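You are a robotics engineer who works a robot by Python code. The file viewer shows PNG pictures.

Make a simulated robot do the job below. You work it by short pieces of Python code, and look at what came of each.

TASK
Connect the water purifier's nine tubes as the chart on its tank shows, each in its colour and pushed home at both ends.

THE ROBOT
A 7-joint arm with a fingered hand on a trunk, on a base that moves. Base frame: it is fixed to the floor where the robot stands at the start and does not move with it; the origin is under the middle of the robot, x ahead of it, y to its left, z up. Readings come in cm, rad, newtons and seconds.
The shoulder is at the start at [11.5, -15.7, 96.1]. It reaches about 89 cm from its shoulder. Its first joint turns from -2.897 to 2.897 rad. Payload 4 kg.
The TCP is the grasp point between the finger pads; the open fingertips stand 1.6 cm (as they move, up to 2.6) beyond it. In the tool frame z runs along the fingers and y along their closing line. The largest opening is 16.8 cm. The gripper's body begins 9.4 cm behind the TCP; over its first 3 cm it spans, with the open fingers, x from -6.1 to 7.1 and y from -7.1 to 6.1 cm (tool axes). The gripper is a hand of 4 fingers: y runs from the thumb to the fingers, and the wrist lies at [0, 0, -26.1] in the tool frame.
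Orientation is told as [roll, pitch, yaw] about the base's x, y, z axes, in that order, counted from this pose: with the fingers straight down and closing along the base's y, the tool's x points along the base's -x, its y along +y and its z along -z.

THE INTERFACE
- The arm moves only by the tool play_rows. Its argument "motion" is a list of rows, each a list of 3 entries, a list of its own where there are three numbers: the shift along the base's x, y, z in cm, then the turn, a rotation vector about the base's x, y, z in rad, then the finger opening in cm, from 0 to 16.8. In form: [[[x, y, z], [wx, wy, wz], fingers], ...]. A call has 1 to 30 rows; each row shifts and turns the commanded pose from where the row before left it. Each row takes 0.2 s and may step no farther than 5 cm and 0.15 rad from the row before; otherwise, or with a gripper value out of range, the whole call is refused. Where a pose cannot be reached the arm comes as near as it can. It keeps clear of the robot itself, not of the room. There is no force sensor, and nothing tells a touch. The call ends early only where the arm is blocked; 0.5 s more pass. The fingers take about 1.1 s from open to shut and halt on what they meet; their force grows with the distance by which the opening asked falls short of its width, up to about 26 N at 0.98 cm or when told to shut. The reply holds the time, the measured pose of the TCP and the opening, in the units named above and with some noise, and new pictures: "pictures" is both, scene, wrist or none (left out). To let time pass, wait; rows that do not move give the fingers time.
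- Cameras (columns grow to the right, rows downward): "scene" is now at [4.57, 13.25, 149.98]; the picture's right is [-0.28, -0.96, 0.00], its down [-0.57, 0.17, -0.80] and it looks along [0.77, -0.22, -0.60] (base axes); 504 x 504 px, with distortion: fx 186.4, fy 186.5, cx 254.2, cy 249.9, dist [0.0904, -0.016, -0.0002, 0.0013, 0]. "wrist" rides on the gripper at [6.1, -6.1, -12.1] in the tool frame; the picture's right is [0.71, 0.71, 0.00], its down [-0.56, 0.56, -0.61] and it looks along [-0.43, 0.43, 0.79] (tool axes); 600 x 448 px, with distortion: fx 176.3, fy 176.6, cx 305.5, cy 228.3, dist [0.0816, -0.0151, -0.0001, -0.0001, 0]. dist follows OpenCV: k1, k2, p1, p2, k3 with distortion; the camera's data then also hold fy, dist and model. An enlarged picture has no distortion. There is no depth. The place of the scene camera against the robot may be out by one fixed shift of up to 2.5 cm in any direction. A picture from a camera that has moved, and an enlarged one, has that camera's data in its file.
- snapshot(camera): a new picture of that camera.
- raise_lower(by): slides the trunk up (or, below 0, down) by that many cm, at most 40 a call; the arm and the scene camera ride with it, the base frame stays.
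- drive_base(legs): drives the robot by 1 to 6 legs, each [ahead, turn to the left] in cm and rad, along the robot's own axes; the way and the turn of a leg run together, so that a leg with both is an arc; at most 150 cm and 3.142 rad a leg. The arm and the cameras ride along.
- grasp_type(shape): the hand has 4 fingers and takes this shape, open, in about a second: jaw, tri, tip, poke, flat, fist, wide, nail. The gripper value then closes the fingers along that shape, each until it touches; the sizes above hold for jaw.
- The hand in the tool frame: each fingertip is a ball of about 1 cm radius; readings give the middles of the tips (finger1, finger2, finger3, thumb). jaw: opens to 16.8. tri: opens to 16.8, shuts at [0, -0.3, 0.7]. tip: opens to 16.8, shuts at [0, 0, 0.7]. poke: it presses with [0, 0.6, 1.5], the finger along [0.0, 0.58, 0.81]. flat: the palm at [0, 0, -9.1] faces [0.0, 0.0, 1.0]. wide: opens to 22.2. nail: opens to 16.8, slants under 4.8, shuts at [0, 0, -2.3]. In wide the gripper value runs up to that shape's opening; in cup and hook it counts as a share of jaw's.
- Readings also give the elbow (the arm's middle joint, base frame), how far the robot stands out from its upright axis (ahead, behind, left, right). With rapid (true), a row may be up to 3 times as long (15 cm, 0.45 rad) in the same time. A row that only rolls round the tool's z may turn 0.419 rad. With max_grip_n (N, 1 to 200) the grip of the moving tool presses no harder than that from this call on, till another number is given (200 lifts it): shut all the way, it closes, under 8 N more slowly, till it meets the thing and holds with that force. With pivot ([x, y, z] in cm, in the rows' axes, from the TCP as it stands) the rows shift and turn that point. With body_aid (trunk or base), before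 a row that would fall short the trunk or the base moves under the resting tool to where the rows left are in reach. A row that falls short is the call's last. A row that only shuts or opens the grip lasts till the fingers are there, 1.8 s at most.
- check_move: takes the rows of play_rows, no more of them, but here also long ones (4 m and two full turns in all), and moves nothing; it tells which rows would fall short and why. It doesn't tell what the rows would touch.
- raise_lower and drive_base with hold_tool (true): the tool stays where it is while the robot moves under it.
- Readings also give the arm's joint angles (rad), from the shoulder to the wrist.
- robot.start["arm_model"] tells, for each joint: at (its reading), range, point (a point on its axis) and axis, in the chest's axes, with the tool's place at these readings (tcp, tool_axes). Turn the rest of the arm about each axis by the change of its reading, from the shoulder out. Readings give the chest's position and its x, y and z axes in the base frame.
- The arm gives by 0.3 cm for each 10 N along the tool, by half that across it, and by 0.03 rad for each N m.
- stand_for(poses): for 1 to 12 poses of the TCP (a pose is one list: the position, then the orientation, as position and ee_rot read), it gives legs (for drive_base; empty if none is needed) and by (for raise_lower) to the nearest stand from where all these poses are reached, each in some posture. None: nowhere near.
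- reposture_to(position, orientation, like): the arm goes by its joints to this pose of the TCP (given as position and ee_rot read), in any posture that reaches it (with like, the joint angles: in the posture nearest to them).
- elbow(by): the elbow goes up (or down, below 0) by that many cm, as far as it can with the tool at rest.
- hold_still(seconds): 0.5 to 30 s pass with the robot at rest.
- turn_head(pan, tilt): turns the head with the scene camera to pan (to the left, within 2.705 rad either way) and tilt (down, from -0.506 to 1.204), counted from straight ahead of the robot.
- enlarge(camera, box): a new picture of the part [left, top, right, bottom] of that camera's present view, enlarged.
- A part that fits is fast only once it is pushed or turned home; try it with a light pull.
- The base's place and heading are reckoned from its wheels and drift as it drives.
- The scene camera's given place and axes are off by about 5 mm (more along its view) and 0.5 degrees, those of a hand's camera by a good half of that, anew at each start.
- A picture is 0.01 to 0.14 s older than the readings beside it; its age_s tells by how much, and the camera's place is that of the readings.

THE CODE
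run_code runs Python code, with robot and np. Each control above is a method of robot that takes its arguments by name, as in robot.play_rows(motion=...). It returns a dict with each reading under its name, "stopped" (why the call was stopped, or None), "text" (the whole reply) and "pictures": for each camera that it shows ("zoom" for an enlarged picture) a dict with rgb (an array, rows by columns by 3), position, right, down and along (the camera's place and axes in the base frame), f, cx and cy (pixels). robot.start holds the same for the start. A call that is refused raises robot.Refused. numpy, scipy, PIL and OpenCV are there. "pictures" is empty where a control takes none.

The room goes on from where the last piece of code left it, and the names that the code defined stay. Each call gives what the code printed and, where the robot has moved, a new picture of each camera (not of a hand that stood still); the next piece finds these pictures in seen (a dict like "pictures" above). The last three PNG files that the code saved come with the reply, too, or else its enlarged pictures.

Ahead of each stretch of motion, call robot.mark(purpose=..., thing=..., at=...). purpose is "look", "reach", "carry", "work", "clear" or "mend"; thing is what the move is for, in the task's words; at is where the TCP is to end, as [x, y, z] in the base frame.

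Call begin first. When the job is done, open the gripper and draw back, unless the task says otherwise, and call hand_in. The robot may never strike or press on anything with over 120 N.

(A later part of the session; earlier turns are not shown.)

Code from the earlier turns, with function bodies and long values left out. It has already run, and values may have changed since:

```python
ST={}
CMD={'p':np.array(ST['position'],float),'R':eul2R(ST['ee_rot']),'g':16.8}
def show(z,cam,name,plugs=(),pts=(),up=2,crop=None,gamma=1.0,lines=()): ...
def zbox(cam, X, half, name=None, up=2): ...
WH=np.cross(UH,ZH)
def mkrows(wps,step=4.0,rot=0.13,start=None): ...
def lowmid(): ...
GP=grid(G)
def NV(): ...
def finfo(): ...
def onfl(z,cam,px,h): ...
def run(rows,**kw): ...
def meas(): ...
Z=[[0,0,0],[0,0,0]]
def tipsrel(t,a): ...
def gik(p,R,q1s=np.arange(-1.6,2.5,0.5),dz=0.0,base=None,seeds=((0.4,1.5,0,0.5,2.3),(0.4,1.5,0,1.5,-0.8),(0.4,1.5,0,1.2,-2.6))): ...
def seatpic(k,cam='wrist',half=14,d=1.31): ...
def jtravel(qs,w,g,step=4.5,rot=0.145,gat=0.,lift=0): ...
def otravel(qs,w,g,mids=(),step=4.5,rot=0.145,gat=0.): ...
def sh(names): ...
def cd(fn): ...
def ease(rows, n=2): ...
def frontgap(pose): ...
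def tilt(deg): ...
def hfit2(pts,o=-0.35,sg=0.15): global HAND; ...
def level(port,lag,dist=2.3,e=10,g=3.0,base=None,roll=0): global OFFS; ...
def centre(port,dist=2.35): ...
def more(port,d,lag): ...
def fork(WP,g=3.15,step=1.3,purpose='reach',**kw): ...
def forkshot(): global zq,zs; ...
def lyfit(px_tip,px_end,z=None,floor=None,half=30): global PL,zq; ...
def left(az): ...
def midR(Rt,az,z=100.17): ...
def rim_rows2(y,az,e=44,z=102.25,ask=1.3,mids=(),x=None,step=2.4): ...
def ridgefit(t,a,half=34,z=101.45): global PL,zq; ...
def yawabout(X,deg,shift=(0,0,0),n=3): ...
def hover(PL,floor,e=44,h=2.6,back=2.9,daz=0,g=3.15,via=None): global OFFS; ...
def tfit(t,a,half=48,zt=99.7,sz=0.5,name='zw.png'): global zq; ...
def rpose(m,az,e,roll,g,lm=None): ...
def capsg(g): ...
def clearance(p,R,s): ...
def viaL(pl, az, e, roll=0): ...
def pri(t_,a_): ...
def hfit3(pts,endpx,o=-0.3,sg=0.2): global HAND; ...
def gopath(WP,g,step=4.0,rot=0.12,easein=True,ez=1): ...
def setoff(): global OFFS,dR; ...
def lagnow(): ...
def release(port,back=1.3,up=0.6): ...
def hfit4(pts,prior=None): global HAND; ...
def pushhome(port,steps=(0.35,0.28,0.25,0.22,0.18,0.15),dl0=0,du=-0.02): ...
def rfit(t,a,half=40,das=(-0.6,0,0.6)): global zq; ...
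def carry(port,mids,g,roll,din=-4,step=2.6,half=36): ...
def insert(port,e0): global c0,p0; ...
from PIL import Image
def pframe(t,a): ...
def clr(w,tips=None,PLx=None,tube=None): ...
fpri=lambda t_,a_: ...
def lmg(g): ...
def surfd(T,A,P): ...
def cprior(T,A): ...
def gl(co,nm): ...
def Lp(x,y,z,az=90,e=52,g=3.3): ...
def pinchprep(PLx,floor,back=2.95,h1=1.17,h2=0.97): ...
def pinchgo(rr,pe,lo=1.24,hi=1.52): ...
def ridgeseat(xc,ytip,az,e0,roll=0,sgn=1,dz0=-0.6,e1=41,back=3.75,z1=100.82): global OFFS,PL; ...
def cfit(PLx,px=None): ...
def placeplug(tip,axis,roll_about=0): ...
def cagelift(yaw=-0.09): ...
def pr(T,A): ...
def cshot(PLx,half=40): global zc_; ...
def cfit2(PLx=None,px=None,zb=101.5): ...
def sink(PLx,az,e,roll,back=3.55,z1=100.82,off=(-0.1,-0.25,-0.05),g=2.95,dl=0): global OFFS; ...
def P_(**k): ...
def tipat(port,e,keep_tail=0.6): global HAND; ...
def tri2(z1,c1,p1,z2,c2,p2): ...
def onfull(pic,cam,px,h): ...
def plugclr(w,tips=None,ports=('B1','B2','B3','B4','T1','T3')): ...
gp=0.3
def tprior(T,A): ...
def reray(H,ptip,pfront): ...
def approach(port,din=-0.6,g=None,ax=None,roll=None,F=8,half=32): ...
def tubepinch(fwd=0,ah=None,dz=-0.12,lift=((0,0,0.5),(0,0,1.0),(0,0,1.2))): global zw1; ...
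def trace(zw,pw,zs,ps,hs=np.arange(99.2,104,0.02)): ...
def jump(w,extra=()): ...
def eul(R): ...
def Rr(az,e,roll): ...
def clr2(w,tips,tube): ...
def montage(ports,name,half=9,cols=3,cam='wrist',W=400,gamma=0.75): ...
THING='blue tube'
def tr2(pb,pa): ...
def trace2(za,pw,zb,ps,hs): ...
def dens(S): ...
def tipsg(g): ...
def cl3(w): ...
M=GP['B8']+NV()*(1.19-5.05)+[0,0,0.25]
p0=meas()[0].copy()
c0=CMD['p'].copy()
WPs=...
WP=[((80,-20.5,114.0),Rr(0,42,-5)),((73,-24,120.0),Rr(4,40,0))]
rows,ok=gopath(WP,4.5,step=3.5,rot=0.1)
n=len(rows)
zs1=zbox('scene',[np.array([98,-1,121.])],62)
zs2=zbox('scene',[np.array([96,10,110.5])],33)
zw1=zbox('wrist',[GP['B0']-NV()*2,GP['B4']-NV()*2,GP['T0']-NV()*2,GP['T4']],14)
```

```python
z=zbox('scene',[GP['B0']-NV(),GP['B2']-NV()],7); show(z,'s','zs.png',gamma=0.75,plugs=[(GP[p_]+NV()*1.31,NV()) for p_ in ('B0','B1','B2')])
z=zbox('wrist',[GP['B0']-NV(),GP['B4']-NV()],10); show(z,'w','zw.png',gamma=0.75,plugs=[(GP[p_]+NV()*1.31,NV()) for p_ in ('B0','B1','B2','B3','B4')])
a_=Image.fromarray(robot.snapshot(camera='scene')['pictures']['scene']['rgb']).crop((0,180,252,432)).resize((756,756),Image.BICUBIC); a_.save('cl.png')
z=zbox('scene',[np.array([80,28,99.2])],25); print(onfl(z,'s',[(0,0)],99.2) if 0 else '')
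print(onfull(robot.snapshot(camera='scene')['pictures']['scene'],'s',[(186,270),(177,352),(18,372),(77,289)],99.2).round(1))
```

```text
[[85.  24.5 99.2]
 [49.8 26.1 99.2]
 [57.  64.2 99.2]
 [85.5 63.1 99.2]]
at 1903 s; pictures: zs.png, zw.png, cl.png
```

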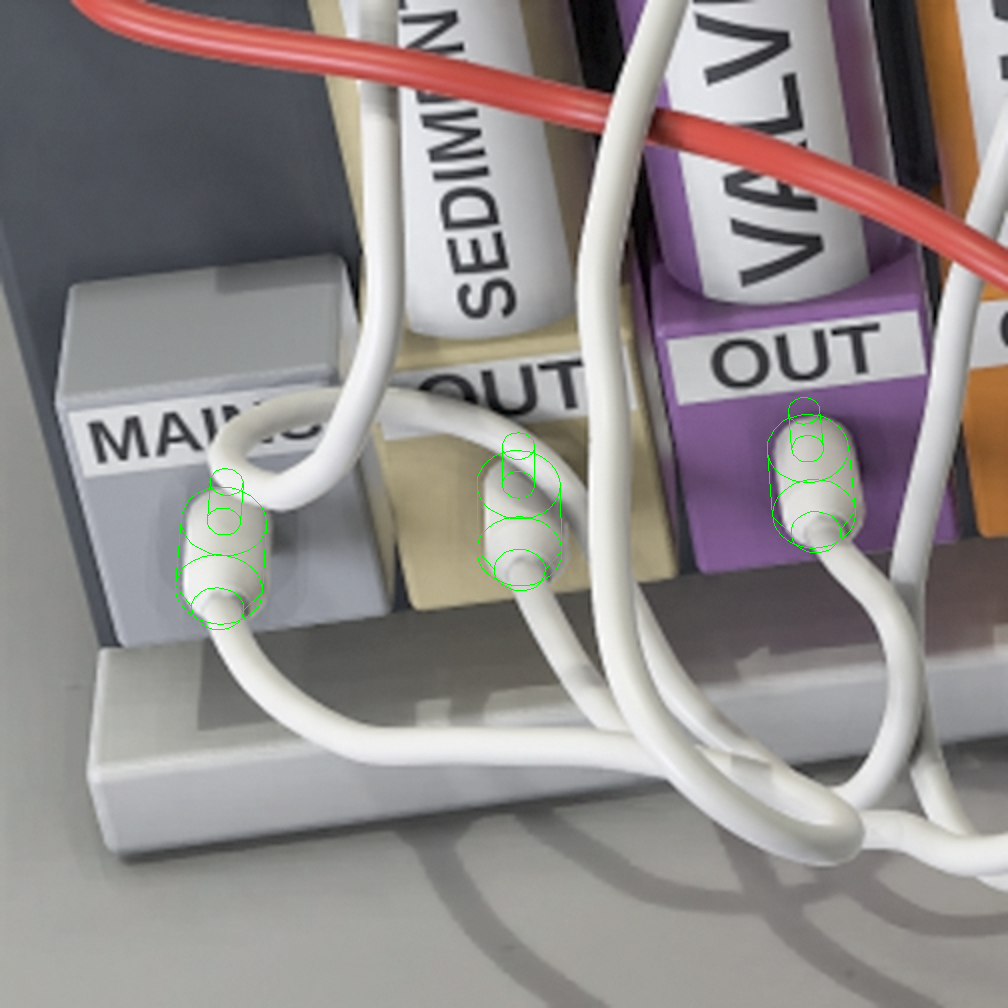

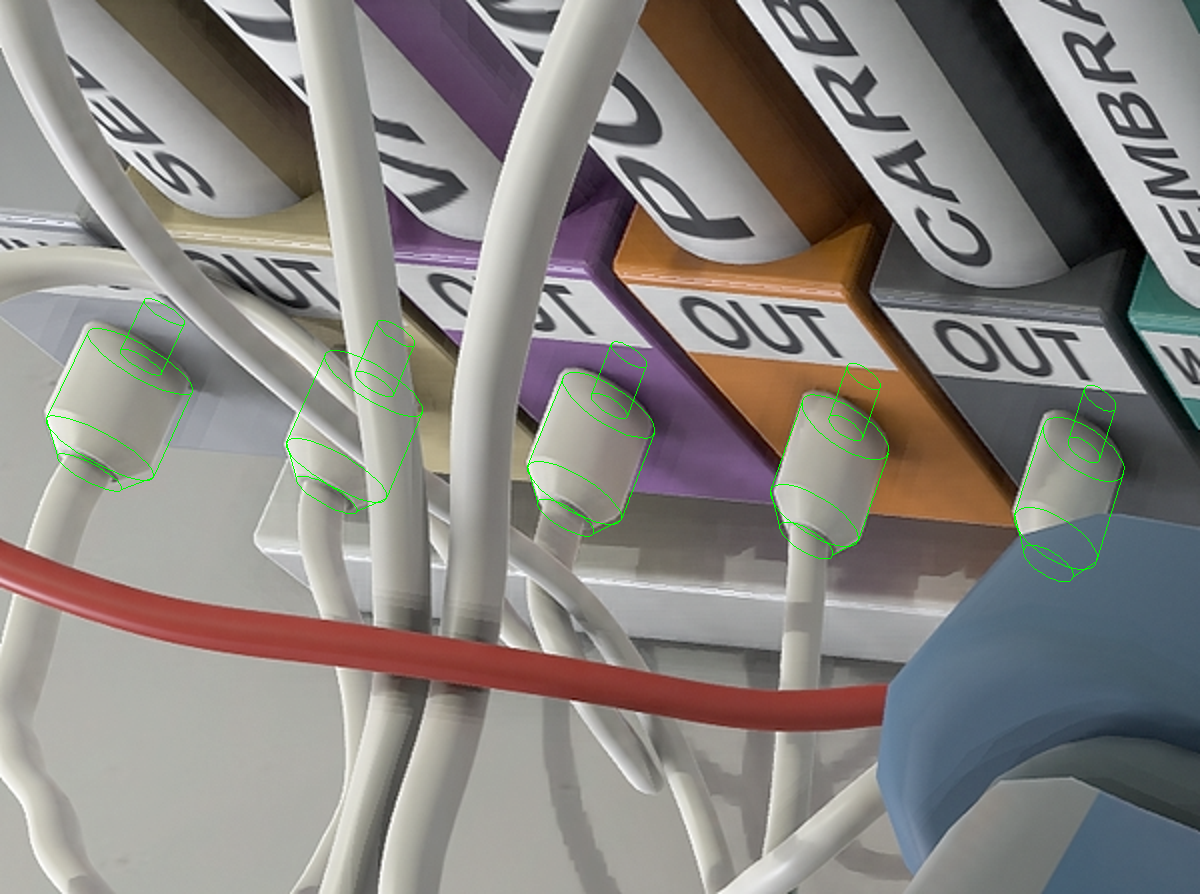

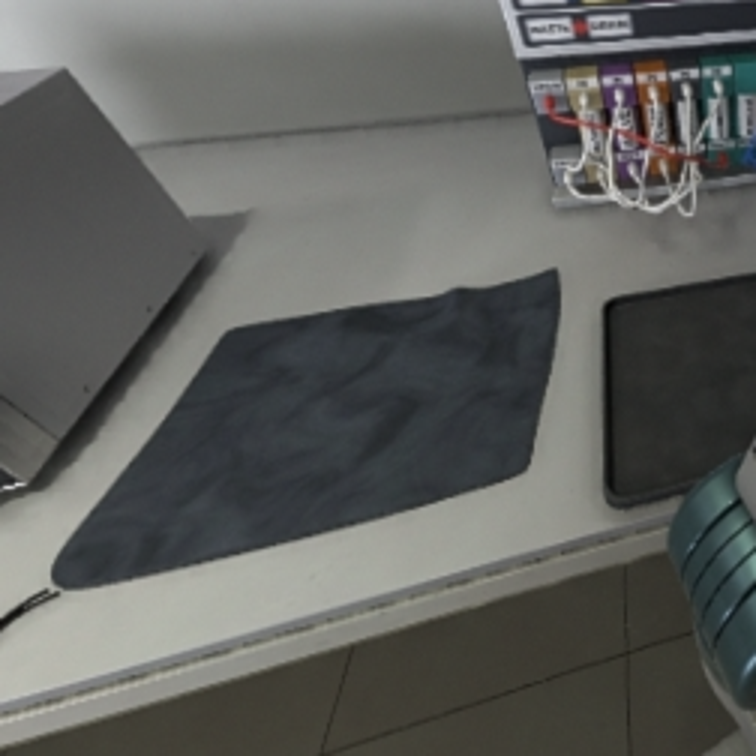

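Request:
hand_in()

```text
Handed in.
```

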